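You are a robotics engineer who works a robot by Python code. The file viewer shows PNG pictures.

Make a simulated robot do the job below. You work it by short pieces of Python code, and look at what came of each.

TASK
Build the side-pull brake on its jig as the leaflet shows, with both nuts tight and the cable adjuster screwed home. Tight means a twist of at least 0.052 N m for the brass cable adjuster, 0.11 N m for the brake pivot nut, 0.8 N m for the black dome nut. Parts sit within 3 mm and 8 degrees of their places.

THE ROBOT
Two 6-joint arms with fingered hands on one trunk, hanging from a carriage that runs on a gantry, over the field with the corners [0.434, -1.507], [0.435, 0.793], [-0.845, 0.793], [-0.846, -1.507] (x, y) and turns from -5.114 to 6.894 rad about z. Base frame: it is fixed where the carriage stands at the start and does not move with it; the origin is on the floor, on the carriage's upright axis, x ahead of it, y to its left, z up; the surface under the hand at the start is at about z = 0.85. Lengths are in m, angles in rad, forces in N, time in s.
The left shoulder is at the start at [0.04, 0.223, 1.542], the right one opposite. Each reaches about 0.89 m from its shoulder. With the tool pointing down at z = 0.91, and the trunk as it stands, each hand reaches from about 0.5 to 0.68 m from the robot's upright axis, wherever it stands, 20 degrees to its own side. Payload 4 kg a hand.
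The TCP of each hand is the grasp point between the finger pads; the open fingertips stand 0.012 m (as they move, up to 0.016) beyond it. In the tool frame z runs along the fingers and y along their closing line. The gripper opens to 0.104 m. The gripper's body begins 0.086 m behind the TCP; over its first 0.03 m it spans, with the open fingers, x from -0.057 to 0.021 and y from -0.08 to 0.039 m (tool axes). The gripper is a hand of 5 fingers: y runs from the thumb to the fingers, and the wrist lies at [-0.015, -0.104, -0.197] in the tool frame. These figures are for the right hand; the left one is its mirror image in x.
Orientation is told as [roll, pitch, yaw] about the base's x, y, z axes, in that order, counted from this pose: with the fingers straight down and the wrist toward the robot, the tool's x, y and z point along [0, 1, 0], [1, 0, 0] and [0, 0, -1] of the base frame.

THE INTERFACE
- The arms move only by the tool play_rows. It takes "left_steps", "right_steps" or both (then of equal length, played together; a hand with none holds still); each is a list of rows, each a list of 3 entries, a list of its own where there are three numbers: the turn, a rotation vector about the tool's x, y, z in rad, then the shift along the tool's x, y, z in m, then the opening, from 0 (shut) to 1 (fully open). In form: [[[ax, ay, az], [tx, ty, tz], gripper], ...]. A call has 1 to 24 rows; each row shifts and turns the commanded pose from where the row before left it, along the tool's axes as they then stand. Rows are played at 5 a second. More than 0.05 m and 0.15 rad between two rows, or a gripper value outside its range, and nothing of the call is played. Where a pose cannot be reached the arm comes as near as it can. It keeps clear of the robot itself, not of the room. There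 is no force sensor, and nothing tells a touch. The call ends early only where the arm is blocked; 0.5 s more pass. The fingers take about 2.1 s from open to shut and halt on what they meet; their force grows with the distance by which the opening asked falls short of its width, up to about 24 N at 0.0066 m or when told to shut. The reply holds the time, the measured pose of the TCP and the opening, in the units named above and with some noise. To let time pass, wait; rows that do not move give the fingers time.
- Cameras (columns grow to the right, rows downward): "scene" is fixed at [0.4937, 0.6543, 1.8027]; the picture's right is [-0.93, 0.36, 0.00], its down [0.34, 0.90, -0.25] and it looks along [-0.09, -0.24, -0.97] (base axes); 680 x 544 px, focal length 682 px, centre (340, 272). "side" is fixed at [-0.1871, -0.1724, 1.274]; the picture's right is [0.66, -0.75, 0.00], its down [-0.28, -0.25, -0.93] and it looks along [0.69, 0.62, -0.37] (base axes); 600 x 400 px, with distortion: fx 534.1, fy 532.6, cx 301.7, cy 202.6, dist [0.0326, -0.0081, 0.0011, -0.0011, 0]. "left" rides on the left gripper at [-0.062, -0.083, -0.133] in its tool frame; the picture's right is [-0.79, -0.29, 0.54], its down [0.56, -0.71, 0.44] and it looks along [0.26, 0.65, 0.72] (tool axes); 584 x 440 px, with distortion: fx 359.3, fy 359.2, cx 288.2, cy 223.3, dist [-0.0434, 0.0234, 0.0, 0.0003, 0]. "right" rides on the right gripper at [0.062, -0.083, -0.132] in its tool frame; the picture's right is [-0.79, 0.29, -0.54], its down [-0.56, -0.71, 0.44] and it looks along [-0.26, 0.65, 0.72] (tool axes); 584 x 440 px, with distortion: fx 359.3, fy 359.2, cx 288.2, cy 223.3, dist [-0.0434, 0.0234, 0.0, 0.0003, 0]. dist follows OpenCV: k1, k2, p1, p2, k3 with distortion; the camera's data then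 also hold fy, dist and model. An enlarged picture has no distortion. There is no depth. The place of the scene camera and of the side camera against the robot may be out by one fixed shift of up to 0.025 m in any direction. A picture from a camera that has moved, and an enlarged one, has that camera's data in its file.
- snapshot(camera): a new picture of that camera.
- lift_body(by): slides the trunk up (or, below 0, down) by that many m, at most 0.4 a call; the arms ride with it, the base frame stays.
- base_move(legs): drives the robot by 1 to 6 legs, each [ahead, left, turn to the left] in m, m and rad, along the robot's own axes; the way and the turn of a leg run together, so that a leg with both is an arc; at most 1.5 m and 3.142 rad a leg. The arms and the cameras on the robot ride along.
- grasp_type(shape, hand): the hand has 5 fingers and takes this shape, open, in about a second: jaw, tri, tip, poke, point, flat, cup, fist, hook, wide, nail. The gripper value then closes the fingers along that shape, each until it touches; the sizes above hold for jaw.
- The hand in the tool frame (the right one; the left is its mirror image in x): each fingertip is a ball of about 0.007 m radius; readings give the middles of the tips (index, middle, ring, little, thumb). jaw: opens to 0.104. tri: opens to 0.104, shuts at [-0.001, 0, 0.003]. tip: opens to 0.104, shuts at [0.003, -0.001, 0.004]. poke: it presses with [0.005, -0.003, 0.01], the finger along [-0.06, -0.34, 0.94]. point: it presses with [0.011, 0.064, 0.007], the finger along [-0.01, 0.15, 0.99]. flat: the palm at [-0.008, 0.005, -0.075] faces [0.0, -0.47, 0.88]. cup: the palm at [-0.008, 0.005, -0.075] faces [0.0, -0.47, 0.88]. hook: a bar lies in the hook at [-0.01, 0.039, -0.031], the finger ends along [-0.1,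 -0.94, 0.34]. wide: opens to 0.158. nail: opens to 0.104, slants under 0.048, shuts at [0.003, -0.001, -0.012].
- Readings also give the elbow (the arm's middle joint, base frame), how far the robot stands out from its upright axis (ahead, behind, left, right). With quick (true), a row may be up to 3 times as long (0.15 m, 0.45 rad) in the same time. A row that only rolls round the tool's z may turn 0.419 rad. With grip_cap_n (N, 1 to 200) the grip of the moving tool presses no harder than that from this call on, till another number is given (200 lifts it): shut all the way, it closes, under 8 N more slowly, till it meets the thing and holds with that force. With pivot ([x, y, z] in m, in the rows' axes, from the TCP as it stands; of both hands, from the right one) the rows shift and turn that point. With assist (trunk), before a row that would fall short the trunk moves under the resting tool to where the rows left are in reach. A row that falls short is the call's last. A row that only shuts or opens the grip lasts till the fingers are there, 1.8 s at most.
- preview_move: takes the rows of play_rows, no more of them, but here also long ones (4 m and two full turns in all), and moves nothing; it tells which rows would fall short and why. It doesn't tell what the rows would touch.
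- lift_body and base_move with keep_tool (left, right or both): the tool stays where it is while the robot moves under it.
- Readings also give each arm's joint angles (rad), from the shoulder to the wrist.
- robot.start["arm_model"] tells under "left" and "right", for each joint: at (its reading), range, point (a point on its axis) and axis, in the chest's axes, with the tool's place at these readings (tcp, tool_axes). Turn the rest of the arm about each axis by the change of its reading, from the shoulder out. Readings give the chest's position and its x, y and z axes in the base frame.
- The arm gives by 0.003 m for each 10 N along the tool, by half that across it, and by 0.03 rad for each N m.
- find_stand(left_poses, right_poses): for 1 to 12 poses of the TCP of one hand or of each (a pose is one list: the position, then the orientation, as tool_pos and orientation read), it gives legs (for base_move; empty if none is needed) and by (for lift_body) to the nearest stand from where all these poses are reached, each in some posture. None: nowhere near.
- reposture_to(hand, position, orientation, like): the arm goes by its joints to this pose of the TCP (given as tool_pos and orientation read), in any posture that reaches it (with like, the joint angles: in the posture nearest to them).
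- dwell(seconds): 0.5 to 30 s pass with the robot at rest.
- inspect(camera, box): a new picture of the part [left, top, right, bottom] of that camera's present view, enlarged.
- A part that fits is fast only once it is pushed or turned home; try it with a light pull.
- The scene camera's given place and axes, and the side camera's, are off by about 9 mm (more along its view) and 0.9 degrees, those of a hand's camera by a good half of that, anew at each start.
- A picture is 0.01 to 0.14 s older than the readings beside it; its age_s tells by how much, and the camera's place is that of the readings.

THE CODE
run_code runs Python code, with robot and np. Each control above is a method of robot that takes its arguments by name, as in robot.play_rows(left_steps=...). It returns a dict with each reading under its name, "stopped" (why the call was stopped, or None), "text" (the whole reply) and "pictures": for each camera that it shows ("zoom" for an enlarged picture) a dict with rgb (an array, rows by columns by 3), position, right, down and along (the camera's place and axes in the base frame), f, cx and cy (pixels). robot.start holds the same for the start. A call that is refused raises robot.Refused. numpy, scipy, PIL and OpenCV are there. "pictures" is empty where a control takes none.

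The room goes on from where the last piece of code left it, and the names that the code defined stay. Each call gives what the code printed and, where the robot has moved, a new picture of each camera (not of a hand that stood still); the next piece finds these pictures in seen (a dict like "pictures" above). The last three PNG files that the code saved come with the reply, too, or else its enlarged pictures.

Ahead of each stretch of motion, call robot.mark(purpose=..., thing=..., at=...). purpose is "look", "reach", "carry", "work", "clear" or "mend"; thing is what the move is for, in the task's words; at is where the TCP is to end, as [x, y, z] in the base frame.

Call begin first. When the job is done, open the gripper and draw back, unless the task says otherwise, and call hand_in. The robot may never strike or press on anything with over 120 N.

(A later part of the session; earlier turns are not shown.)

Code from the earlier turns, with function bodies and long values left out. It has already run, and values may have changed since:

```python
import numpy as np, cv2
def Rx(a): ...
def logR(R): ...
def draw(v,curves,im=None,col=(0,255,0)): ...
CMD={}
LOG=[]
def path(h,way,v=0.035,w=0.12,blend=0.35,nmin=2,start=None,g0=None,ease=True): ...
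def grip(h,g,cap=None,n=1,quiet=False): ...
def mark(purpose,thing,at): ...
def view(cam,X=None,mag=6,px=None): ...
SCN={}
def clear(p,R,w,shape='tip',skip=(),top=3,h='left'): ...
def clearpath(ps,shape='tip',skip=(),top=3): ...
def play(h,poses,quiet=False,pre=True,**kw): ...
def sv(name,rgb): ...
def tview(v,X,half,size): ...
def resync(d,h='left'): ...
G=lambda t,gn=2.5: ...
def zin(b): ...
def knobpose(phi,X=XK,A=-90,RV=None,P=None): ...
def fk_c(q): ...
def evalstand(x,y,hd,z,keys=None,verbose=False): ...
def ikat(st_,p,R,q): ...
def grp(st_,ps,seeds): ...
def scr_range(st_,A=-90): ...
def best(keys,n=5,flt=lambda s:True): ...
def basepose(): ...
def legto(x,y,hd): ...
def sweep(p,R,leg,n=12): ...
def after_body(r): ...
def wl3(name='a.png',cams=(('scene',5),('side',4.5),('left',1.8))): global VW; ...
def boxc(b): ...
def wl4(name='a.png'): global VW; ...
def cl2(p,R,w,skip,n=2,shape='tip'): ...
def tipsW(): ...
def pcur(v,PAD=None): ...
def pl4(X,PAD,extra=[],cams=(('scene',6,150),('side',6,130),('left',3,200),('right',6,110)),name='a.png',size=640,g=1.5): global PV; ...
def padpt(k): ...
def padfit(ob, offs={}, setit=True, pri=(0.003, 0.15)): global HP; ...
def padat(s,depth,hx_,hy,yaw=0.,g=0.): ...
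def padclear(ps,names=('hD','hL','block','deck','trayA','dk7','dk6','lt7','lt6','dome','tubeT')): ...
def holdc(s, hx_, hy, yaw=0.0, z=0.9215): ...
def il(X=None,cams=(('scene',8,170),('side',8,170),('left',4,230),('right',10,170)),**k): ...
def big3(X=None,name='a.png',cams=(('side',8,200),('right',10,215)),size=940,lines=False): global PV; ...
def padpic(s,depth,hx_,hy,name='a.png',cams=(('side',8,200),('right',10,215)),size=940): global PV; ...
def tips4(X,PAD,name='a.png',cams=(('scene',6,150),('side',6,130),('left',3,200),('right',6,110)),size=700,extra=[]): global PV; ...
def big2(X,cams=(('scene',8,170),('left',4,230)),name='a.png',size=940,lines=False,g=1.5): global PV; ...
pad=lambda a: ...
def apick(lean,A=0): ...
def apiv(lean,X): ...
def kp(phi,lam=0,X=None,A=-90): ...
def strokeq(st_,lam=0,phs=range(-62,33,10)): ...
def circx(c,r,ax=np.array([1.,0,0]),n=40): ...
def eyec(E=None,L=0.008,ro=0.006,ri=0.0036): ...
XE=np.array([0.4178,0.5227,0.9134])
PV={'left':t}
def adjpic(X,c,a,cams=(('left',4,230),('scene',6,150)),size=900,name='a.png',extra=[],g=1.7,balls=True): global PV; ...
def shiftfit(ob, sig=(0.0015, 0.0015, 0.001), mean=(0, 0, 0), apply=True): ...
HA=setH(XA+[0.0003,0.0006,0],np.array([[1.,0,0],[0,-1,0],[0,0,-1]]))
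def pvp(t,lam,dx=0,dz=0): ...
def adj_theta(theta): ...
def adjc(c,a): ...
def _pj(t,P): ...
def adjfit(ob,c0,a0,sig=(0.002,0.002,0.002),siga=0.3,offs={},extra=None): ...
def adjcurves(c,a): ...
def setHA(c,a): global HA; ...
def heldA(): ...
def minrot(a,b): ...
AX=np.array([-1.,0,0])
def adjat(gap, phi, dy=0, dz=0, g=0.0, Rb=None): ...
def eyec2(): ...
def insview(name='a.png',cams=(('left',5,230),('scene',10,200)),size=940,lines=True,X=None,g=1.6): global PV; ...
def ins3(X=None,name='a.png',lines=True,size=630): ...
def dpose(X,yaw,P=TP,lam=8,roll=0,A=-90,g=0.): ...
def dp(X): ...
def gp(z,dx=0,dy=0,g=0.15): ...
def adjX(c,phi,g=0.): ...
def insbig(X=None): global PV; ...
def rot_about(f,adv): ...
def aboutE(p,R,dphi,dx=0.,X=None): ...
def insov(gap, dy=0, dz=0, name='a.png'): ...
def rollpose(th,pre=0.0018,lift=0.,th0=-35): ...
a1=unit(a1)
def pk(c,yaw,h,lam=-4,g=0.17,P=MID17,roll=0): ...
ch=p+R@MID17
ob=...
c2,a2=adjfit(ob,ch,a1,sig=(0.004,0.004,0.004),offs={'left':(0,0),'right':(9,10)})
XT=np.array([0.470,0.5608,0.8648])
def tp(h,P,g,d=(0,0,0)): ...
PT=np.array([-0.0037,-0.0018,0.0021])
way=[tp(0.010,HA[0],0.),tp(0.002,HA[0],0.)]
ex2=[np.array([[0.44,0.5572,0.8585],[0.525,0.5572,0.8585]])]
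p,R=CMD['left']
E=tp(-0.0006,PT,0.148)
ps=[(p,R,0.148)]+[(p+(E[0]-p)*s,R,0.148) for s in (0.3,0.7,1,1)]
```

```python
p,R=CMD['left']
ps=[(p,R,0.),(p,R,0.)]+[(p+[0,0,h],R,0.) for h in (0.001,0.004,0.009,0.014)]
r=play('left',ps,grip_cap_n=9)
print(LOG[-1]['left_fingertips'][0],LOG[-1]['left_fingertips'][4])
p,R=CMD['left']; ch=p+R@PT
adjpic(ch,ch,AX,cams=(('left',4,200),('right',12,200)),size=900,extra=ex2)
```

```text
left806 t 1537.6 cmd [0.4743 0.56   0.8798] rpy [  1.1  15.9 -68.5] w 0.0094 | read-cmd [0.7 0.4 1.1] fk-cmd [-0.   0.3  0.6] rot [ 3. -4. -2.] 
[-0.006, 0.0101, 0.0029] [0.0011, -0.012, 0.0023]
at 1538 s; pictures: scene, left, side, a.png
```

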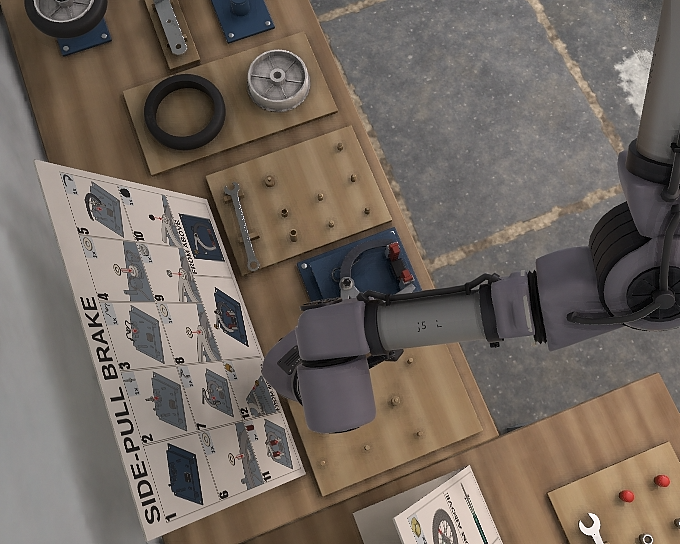

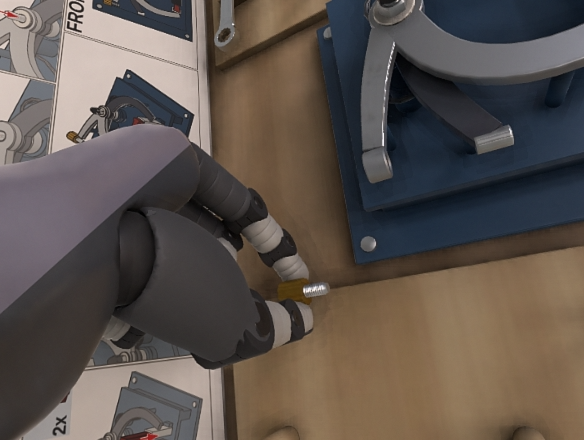

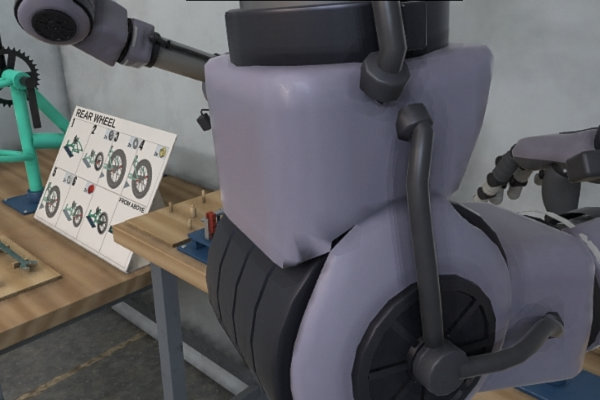

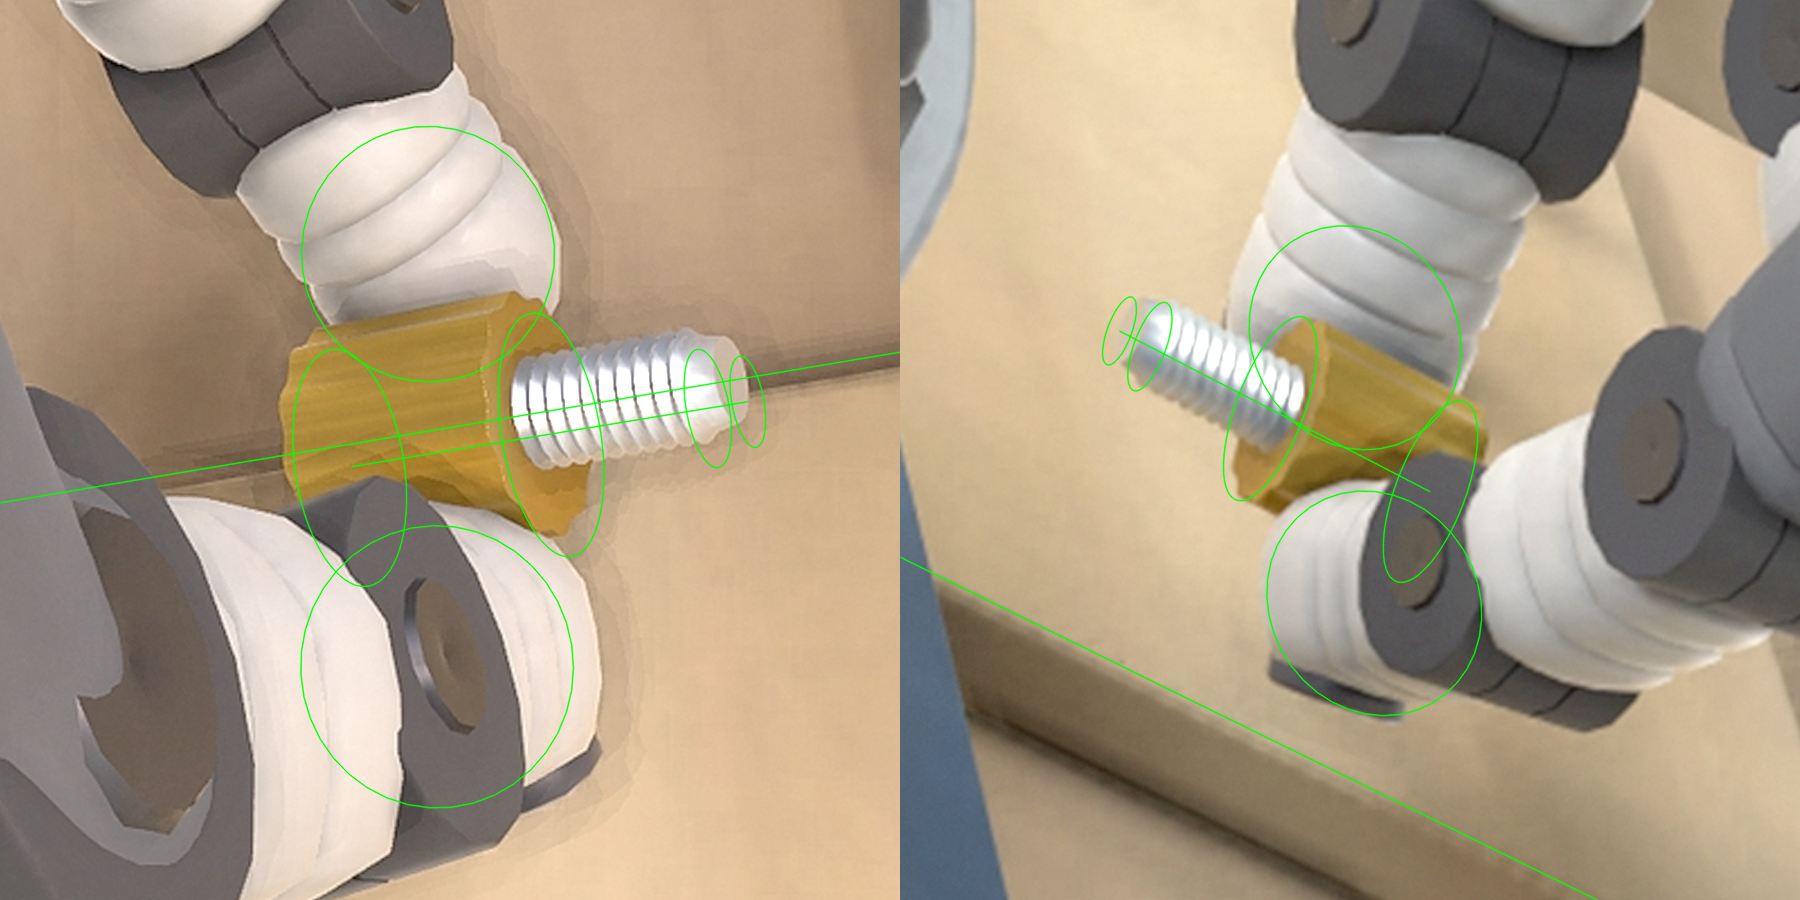

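```python
ob={'left':{'k':[(279,412),(290,352),(318,330),(508,291),(541,300),(566,328),(587,500),(575,525),(550,536),(285,465)],'s':[(540,354),(686,329),(725,337),(748,385),(735,425),(705,443),(560,468)],'tip':[(703,360),(717,415)]},
    'right':{'k':[(422,318),(588,410),(331,470),(368,511)],'s':[(240,297),(270,303),(385,360),(370,450),(232,372),(217,345)]}}
c2,a2=adjfit(ob,ch,AX,sig=(0.004,0.004,0.004),offs={'left':(0,0),'right':(8,0)})
setHA(c2,a2); print('in hand',(HA[0]*1e3).round(1),HA[1].round(3))
RA0=kp(0,5,None,-86)[1]
for phi in (0,-10,-55,25):
    p,R,_=adjat(0.0,phi); print(phi,p.round(4),np.degrees(logR(R@kp(phi,5,None,-86)[1].T)).round(1),clear(*adjat(-0.008,phi)[:2],0.010,'tip',(),4))
```

```text
res [ 0.1  0.2  0.   0.1 -0.   0.1 -0.1 -0.  -0.  -0.  -0.1 -0.1 -0.2 -0.1 -0.1 -0.1 -0.   0.5  0.4  0.2  0.2  0.5  0.1  0.3 -0.3 -0.2 -0.2  0.2  0.4] c [0.4703 0.5597 0.8786] a [-0.999  0.001  0.036] shift [ 0.3 -1.1  0.4] []
in hand [-3.8 -0.8  1.4] [-0.93  -0.364  0.053]
0 [0.4387 0.5233 0.9146] [ 0.  -2.   0.6] [(2.6, 'thumb', 'eye'), (3.5, 'index', 'lev'), (5.8, 'index', 'eye'), (6.8, 'thumb', 'lev')]
-10 [0.4387 0.5231 0.9147] [ 0.  -2.1  0.2] [(2.6, 'thumb', 'eye'), (3.5, 'index', 'lev'), (5.8, 'index', 'eye'), (7.1, 'thumb', 'lev')]
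-55 [0.4387 0.5221 0.9146] [ 0.  -1.6 -1.3] [(2.6, 'thumb', 'eye'), (4.7, 'index', 'lev'), (5.8, 'index', 'eye'), (7.0, 'thumb', 'lev')]
25 [0.4387 0.5238 0.9142] [ 0.  -1.6  1.4] [(2.6, 'thumb', 'eye'), (4.2, 'index', 'lev'), (5.8, 'index', 'eye'), (5.9, 'thumb', 'lev')]
at 1538 s; pictures: none, as the robot has not moved
```

```python
PH=-56
E=adjat(0.003,PH); M=adjat(0.016,-42,dy=0.010,dz=-0.002)
ps=path('left',[M,E],v=0.012,w=0.1)
print(len(ps),clearpath(ps,'tip',(),4))
mark('carry','brass cable adjuster',E[0])
r=play('left',ps)
print(LOG[-1]['left_fingertips'][0],LOG[-1]['left_fingertips'][4])
def ins4(c=None,a=None,X=None):
    global PV
    X=XE+[0.008,0,0] if X is None else X; PV={}
    for cm,m,h_ in (('left',4,180),('scene',11,180),('right',13,190)): PV[cm]=tview(view(cm,X,m),X,h_,940)
    ov=eyec2()+(adjc(c,a) if c is not None else [])
    sv('a.png',np.hstack([draw(G(PV[k],1.6),ov) for k in ('left','right')])); sv('b.png',draw(G(PV['scene'],1.5),ov))
ins4(*heldA())
```

```text
10 [(10.5, 'index', 'trayB', 0), (11.1, 'thumb', 'eye', 9), (11.3, 'index', 'eye', 9), (11.3, 'index', 'lev', 9)]
left807 t 1540.1 cmd [0.4417 0.5221 0.9146] rpy [ 26.4  51.5 -54.1] w 0.0098 | read-cmd [-1.5  0.1  0.5] fk-cmd [-0.   0.4  0.3] rot [ 2. -1. -1.] 
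[-0.006, 0.0101, 0.0029] [0.0006, -0.0106, 0.0031]
at 1540 s; pictures: scene, left, side, a.png, b.png
```

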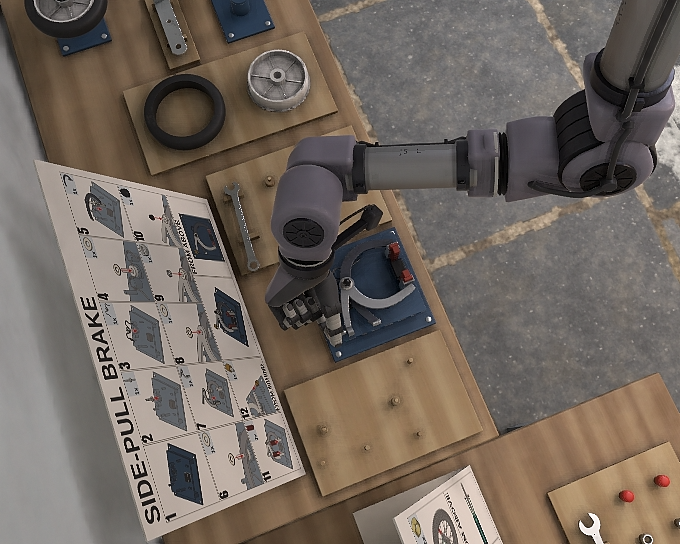

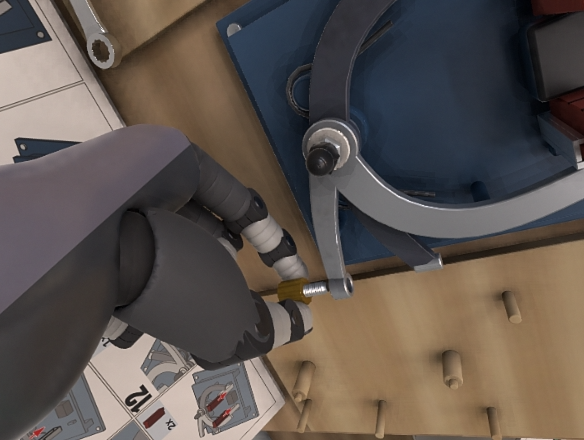

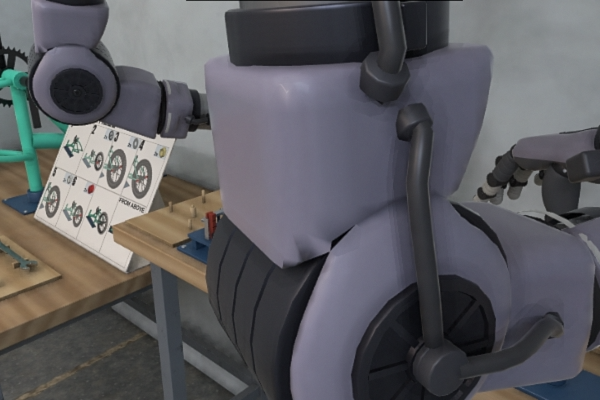

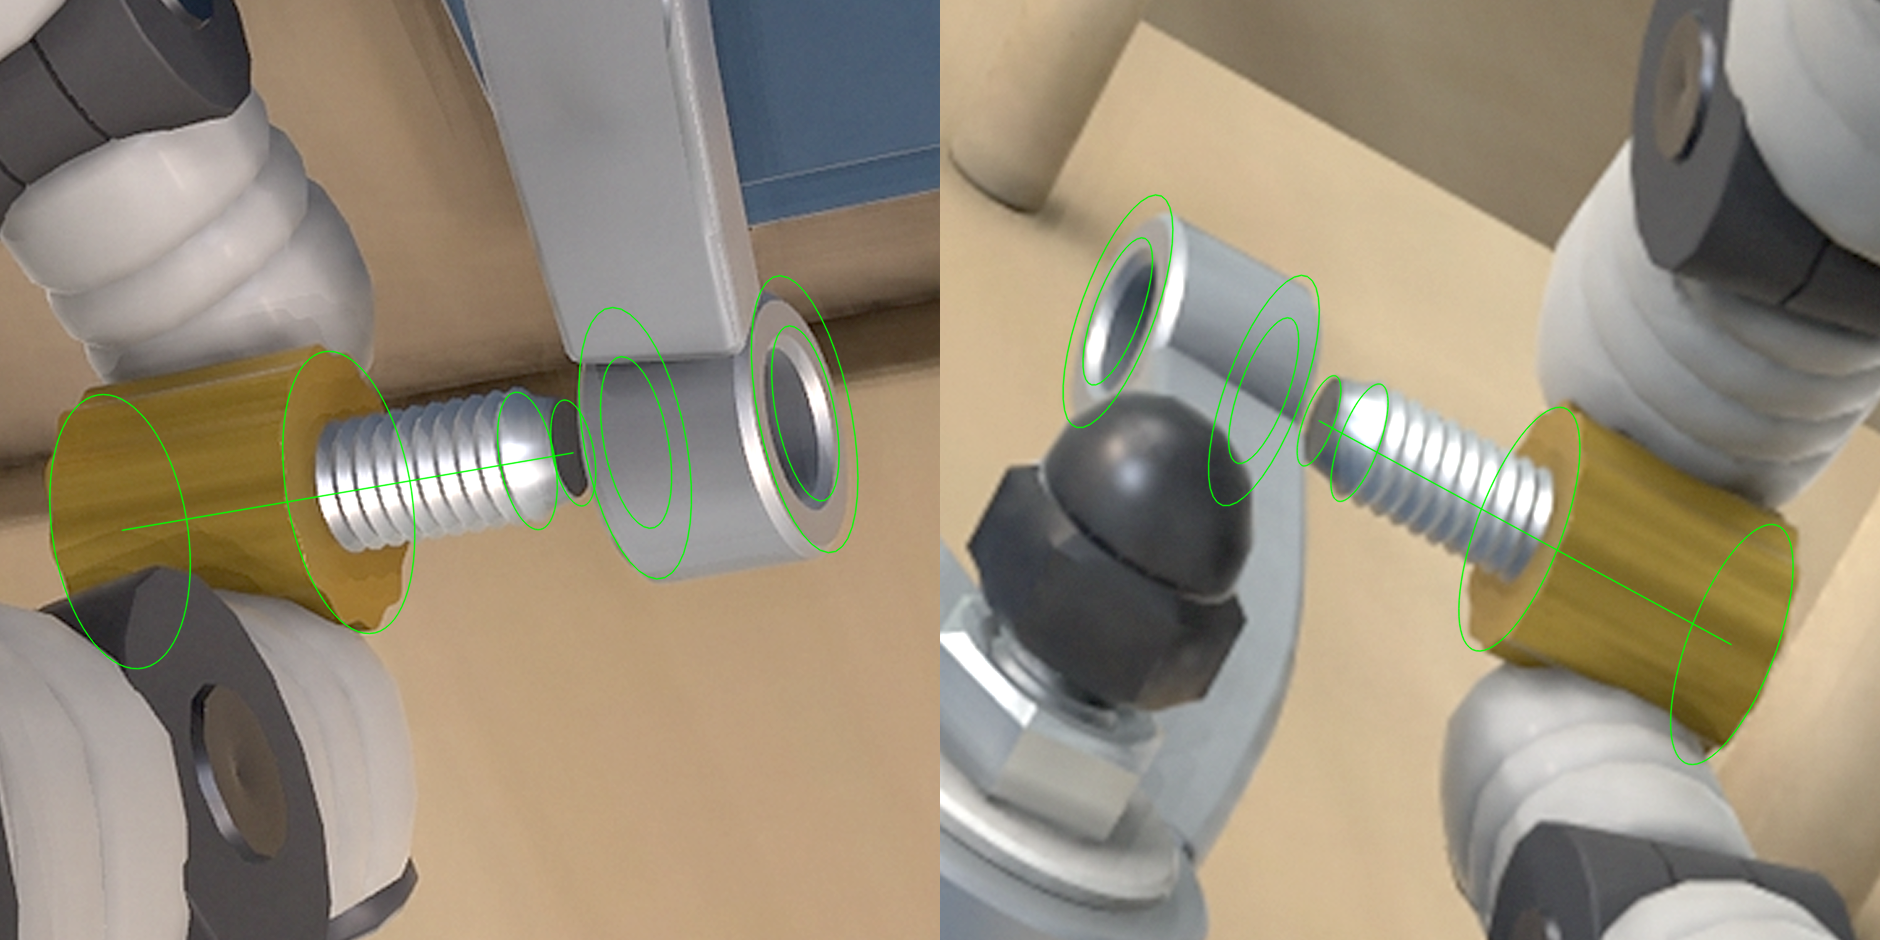

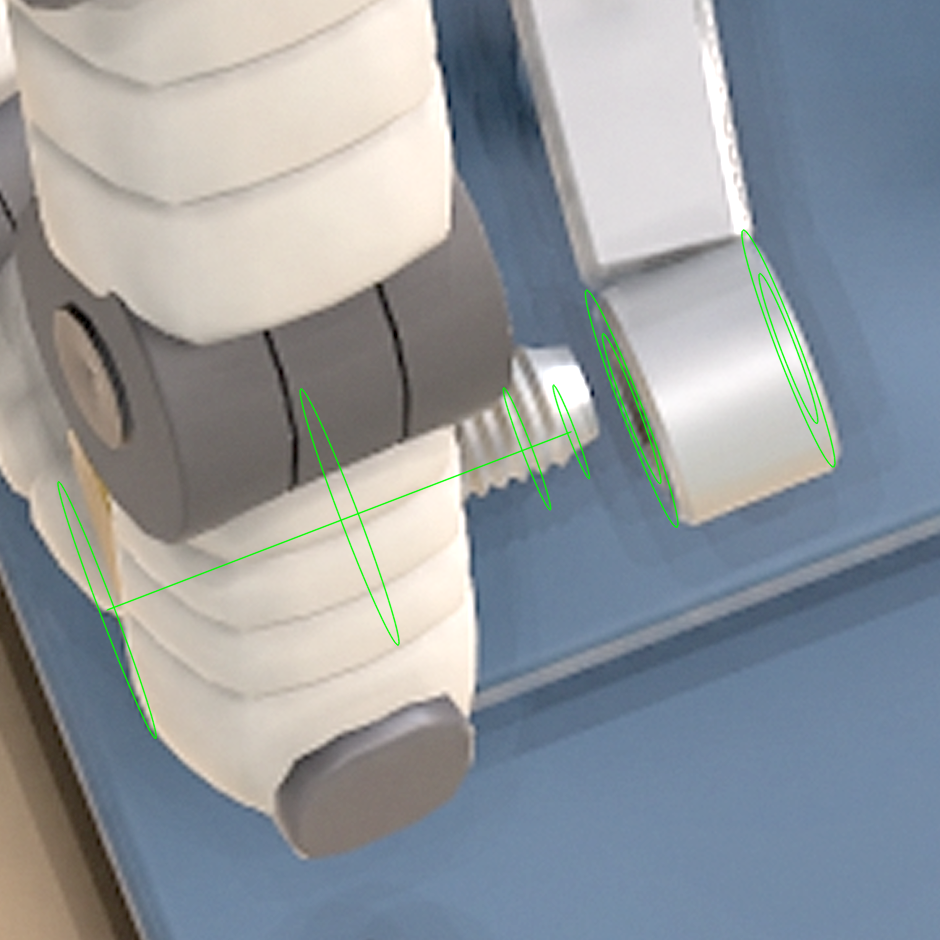

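```python
ob={'left':{'k':[(46,470),(57,415),(85,390),(318,345),(350,356),(385,405),(404,575),(390,615),(362,628),(60,575)],'s':[(350,417),(510,387),(552,397),(586,490),(545,517),(365,551)],'tip':[(552,440),(566,488),(575,420)]},
    'right':{'k':[(636,401),(853,516),(858,580),(770,750),(532,640),(530,590)],'s':[(400,376),(440,381),(612,470),(570,581),(395,490),(366,458)],'tip':[(398,400),(368,440)]},
    'scene':{'s':[(520,350),(570,347),(598,428),(562,466),(475,495),(587,385)]}}
c_,a_=heldA()
c2,a2=adjfit(ob,c_,a_,sig=(0.004,0.004,0.004),offs={'left':(-12,12),'right':(8,11),'scene':(7,-3)})
print('knob rel',((c2-XE)*1e3).round(2),'tip rel',((c2+a2*0.017-XE)*1e3).round(2))
```

```text
res [-0.4 -0.1  0.1  0.1  0.3  0.4  0.2  0.1 -0.2 -0.6  0.   0.1 -0.1 -0.  -0.1 -0.2 -0.3 -0.2 -0.2  0.3  0.4  0.1 -0.2 -0.1 -0.3 -0.2 -0.1  0.2  0.  -0.2 -0.3
 -0.1 -0.5 -0.3 -0.3 -0.4 -0.1 -0.2 -0.3] c [0.4367 0.5212 0.9147] a [-1.     0.006 -0.016] shift [-1.1 -1.5  1.3] []
knob rel [18.9  -1.52  1.29] tip rel [ 1.9  -1.42  1.02]
at 1540 s; pictures: none, as the robot has not moved
```

```python
resync([-0.0011,-0.00145,0.00115]); setHA(c2,a2)
RA1=CMD['left'][1].copy()
def insat(gap,dphi=0,dy=0,dz=0,g=0.,Rb=None):
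    # gap: knob front face to the eye's rear face; keeps the hand's present attitude
    R=Rx(np.radians(-dphi))@(RA1 if Rb is None else Rb); c=XE+[gap+0.006,dy,dz]; return c-R@HA[0],R,g
ps=[insat(0.0127,dy=-0.0005,dz=0.0005),insat(0.012),insat(0.011),insat(0.010),insat(0.009)]
mark('work','brass cable adjuster',ps[-1][0])
r=play('left',ps)
print(LOG[-1]['left_fingertips'][0],LOG[-1]['left_fingertips'][4])
ins4(*heldA())
```

```text
left808 t 1541.3 cmd [0.4367 0.5221 0.9144] rpy [ 26.2  51.5 -54.3] w 0.0098 | read-cmd [-0.3  0.5 -1.9] fk-cmd [ 0.4  1.4 -1.4] rot [-0. -0. -1.] 
[-0.006, 0.0101, 0.0029] [0.0006, -0.0106, 0.0031]
at 1541 s; pictures: scene, left, side, a.png, b.png
```

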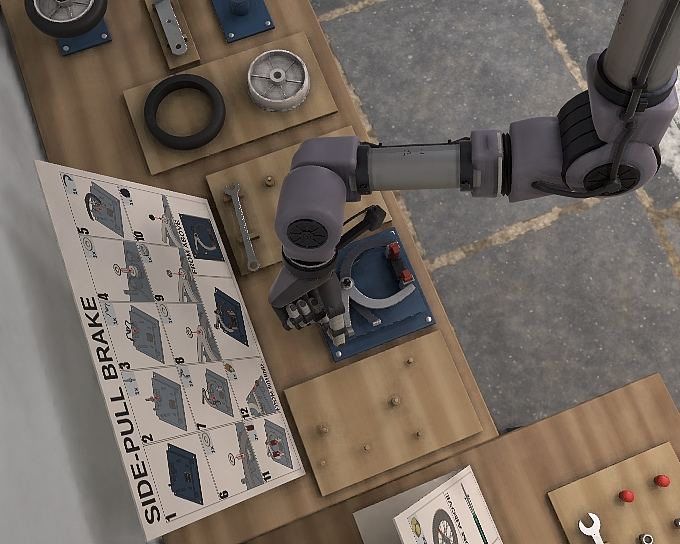

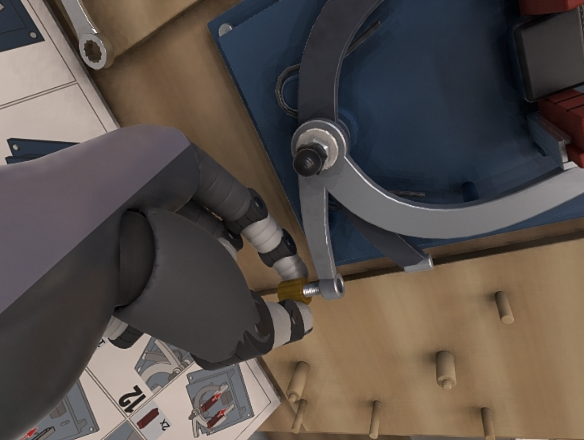

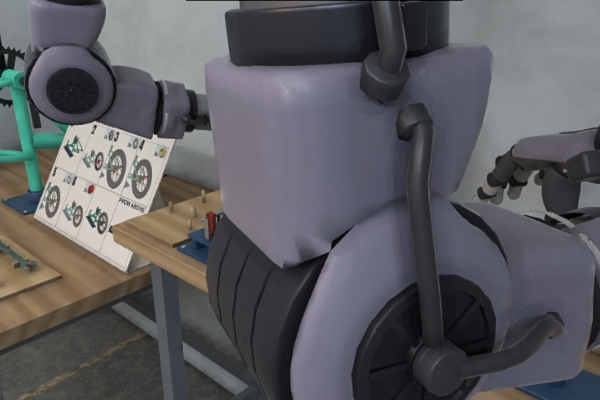

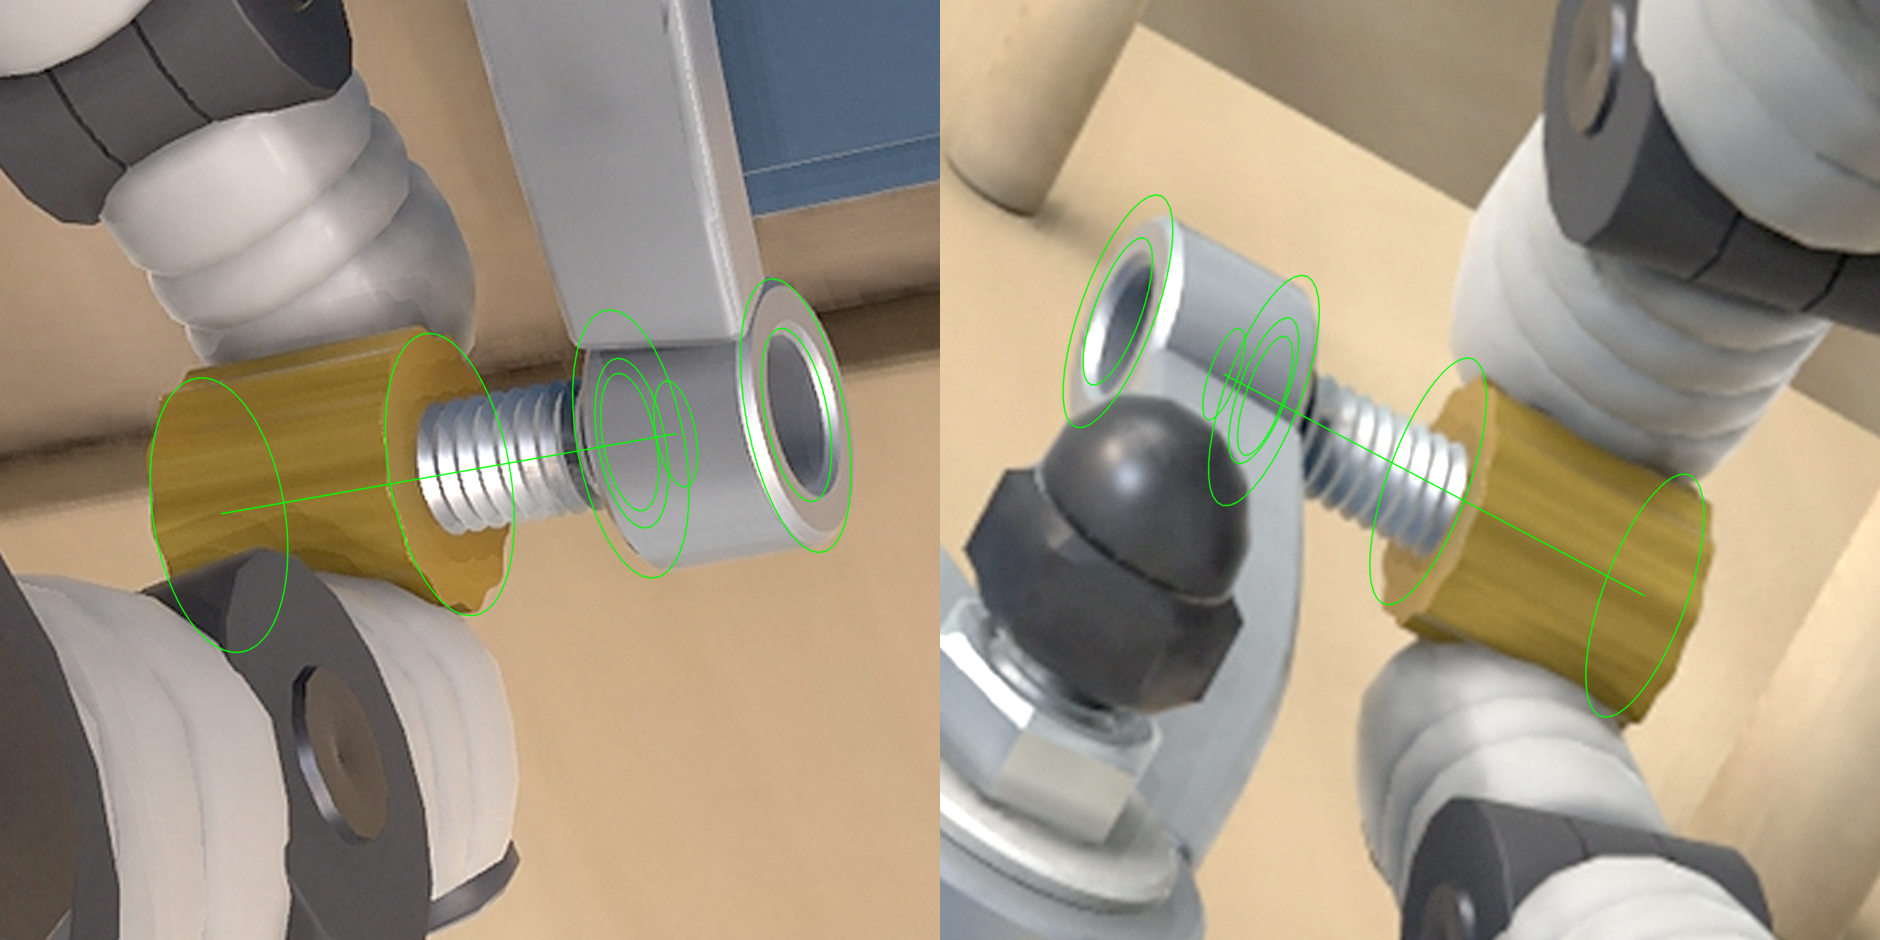

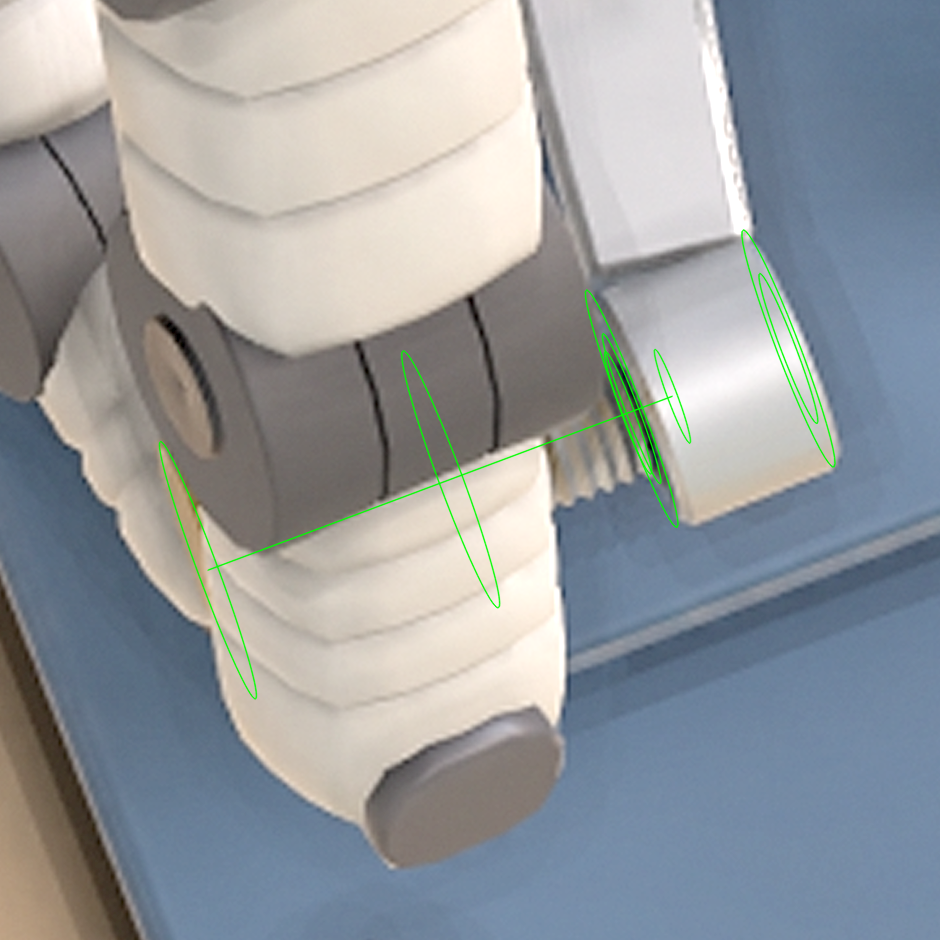

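```python
ps=[insat(g_) for g_ in (0.008,0.007,0.0062,0.0055)]
r=play('left',ps)
print(LOG[-1]['left_fingertips'][0],LOG[-1]['left_fingertips'][4])
ins4(*heldA())
```

```text
left809 t 1542.6 cmd [0.4332 0.5221 0.9144] rpy [ 26.2  51.5 -54.2] w 0.0093 | read-cmd [-0.4  1.4 -0.9] fk-cmd [ 1.2  2.6 -0.4] rot [-0. -0.  0.] 
[-0.0061, 0.0064, 0.0037] [-0.0011, -0.0081, 0.0012]
at 1543 s; pictures: scene, left, side, a.png, b.png
```

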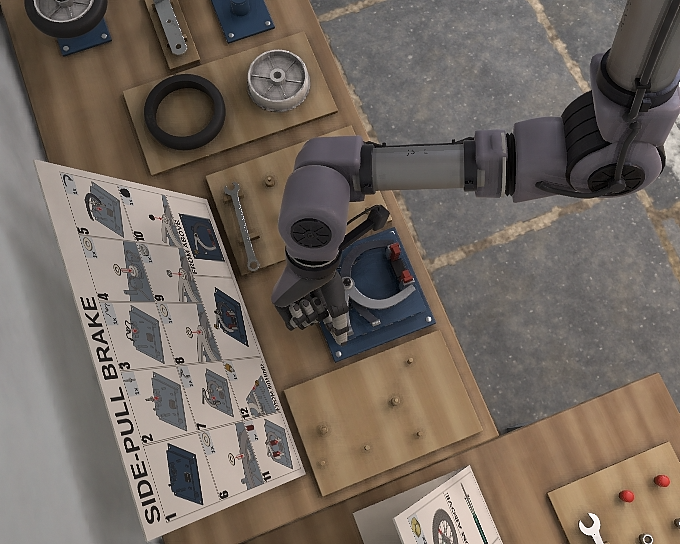

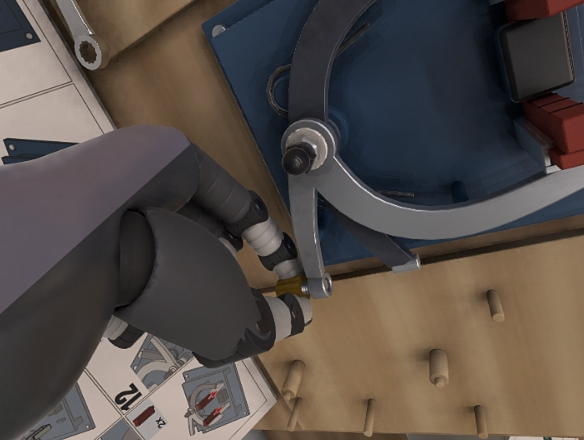

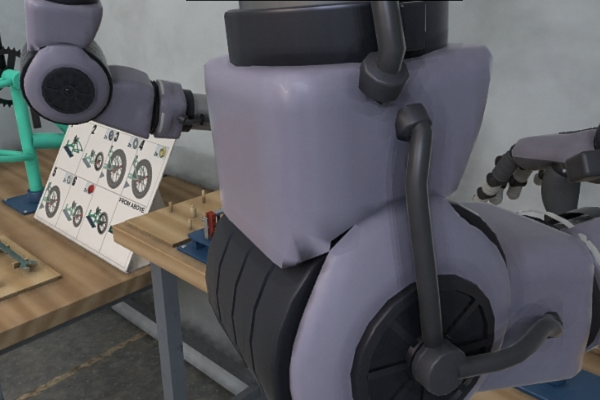

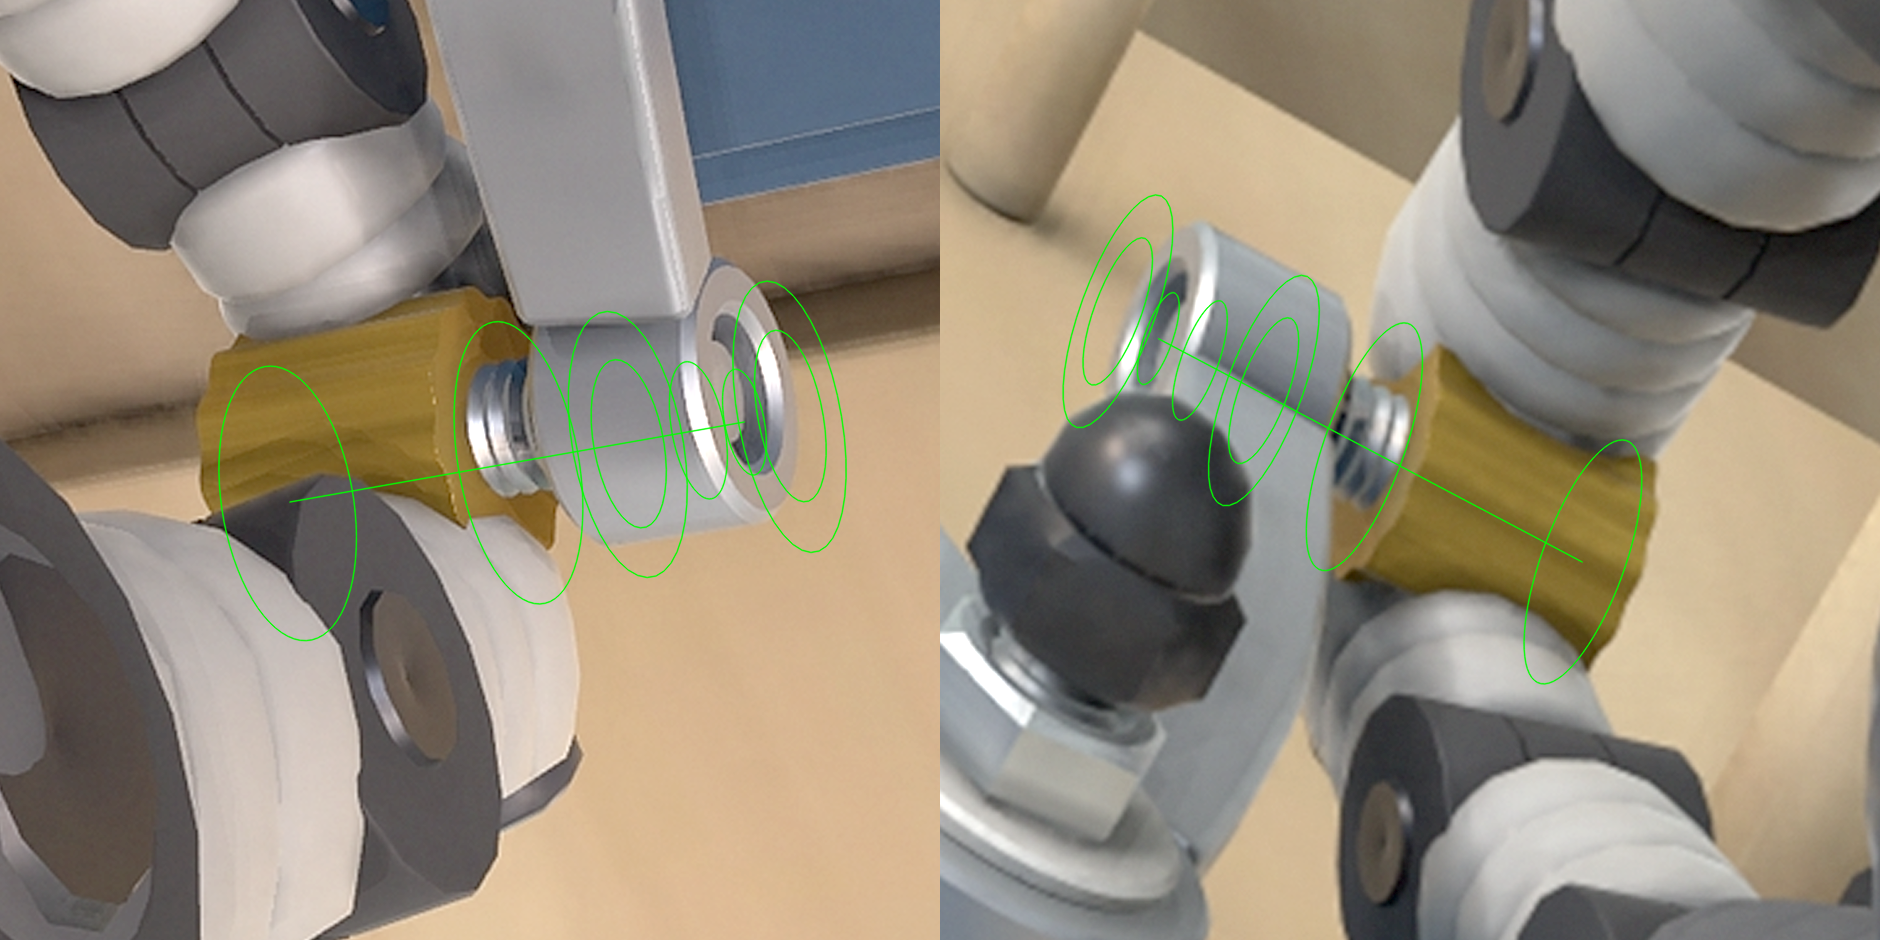

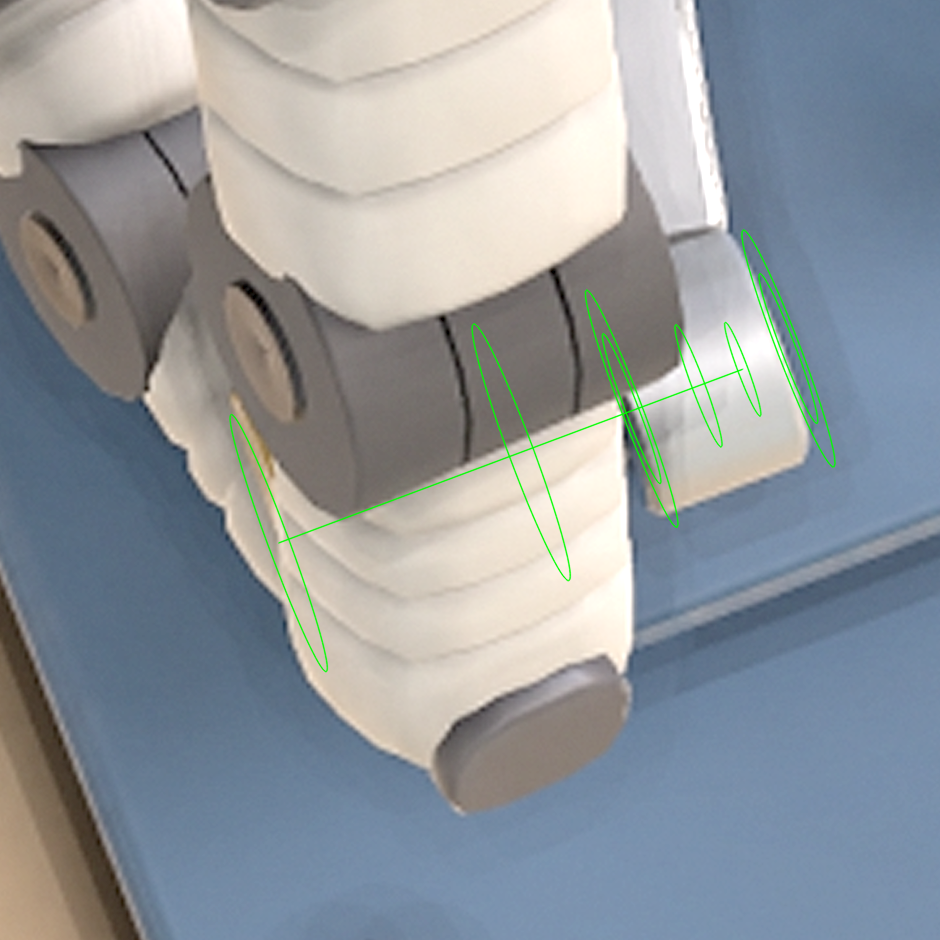

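```python
r=grip('left',0.135)
print(LOG[-1]['left_fingertips'][0],LOG[-1]['left_fingertips'][4])
ins4(XE+[0.0093,0,0],AX)
```

```text
left810 t 1543.3 cmd [0.4332 0.5221 0.9144] rpy [ 26.2  51.4 -54.3] w 0.0116 | read-cmd [-0.3  1.  -1. ] fk-cmd [ 1.2  2.6 -0.4] rot [-1. -1. -1.] 
[-0.0061, 0.009, 0.0031] [0.0008, -0.0096, 0.0016]
at 1543 s; pictures: scene, side, a.png, b.png
```

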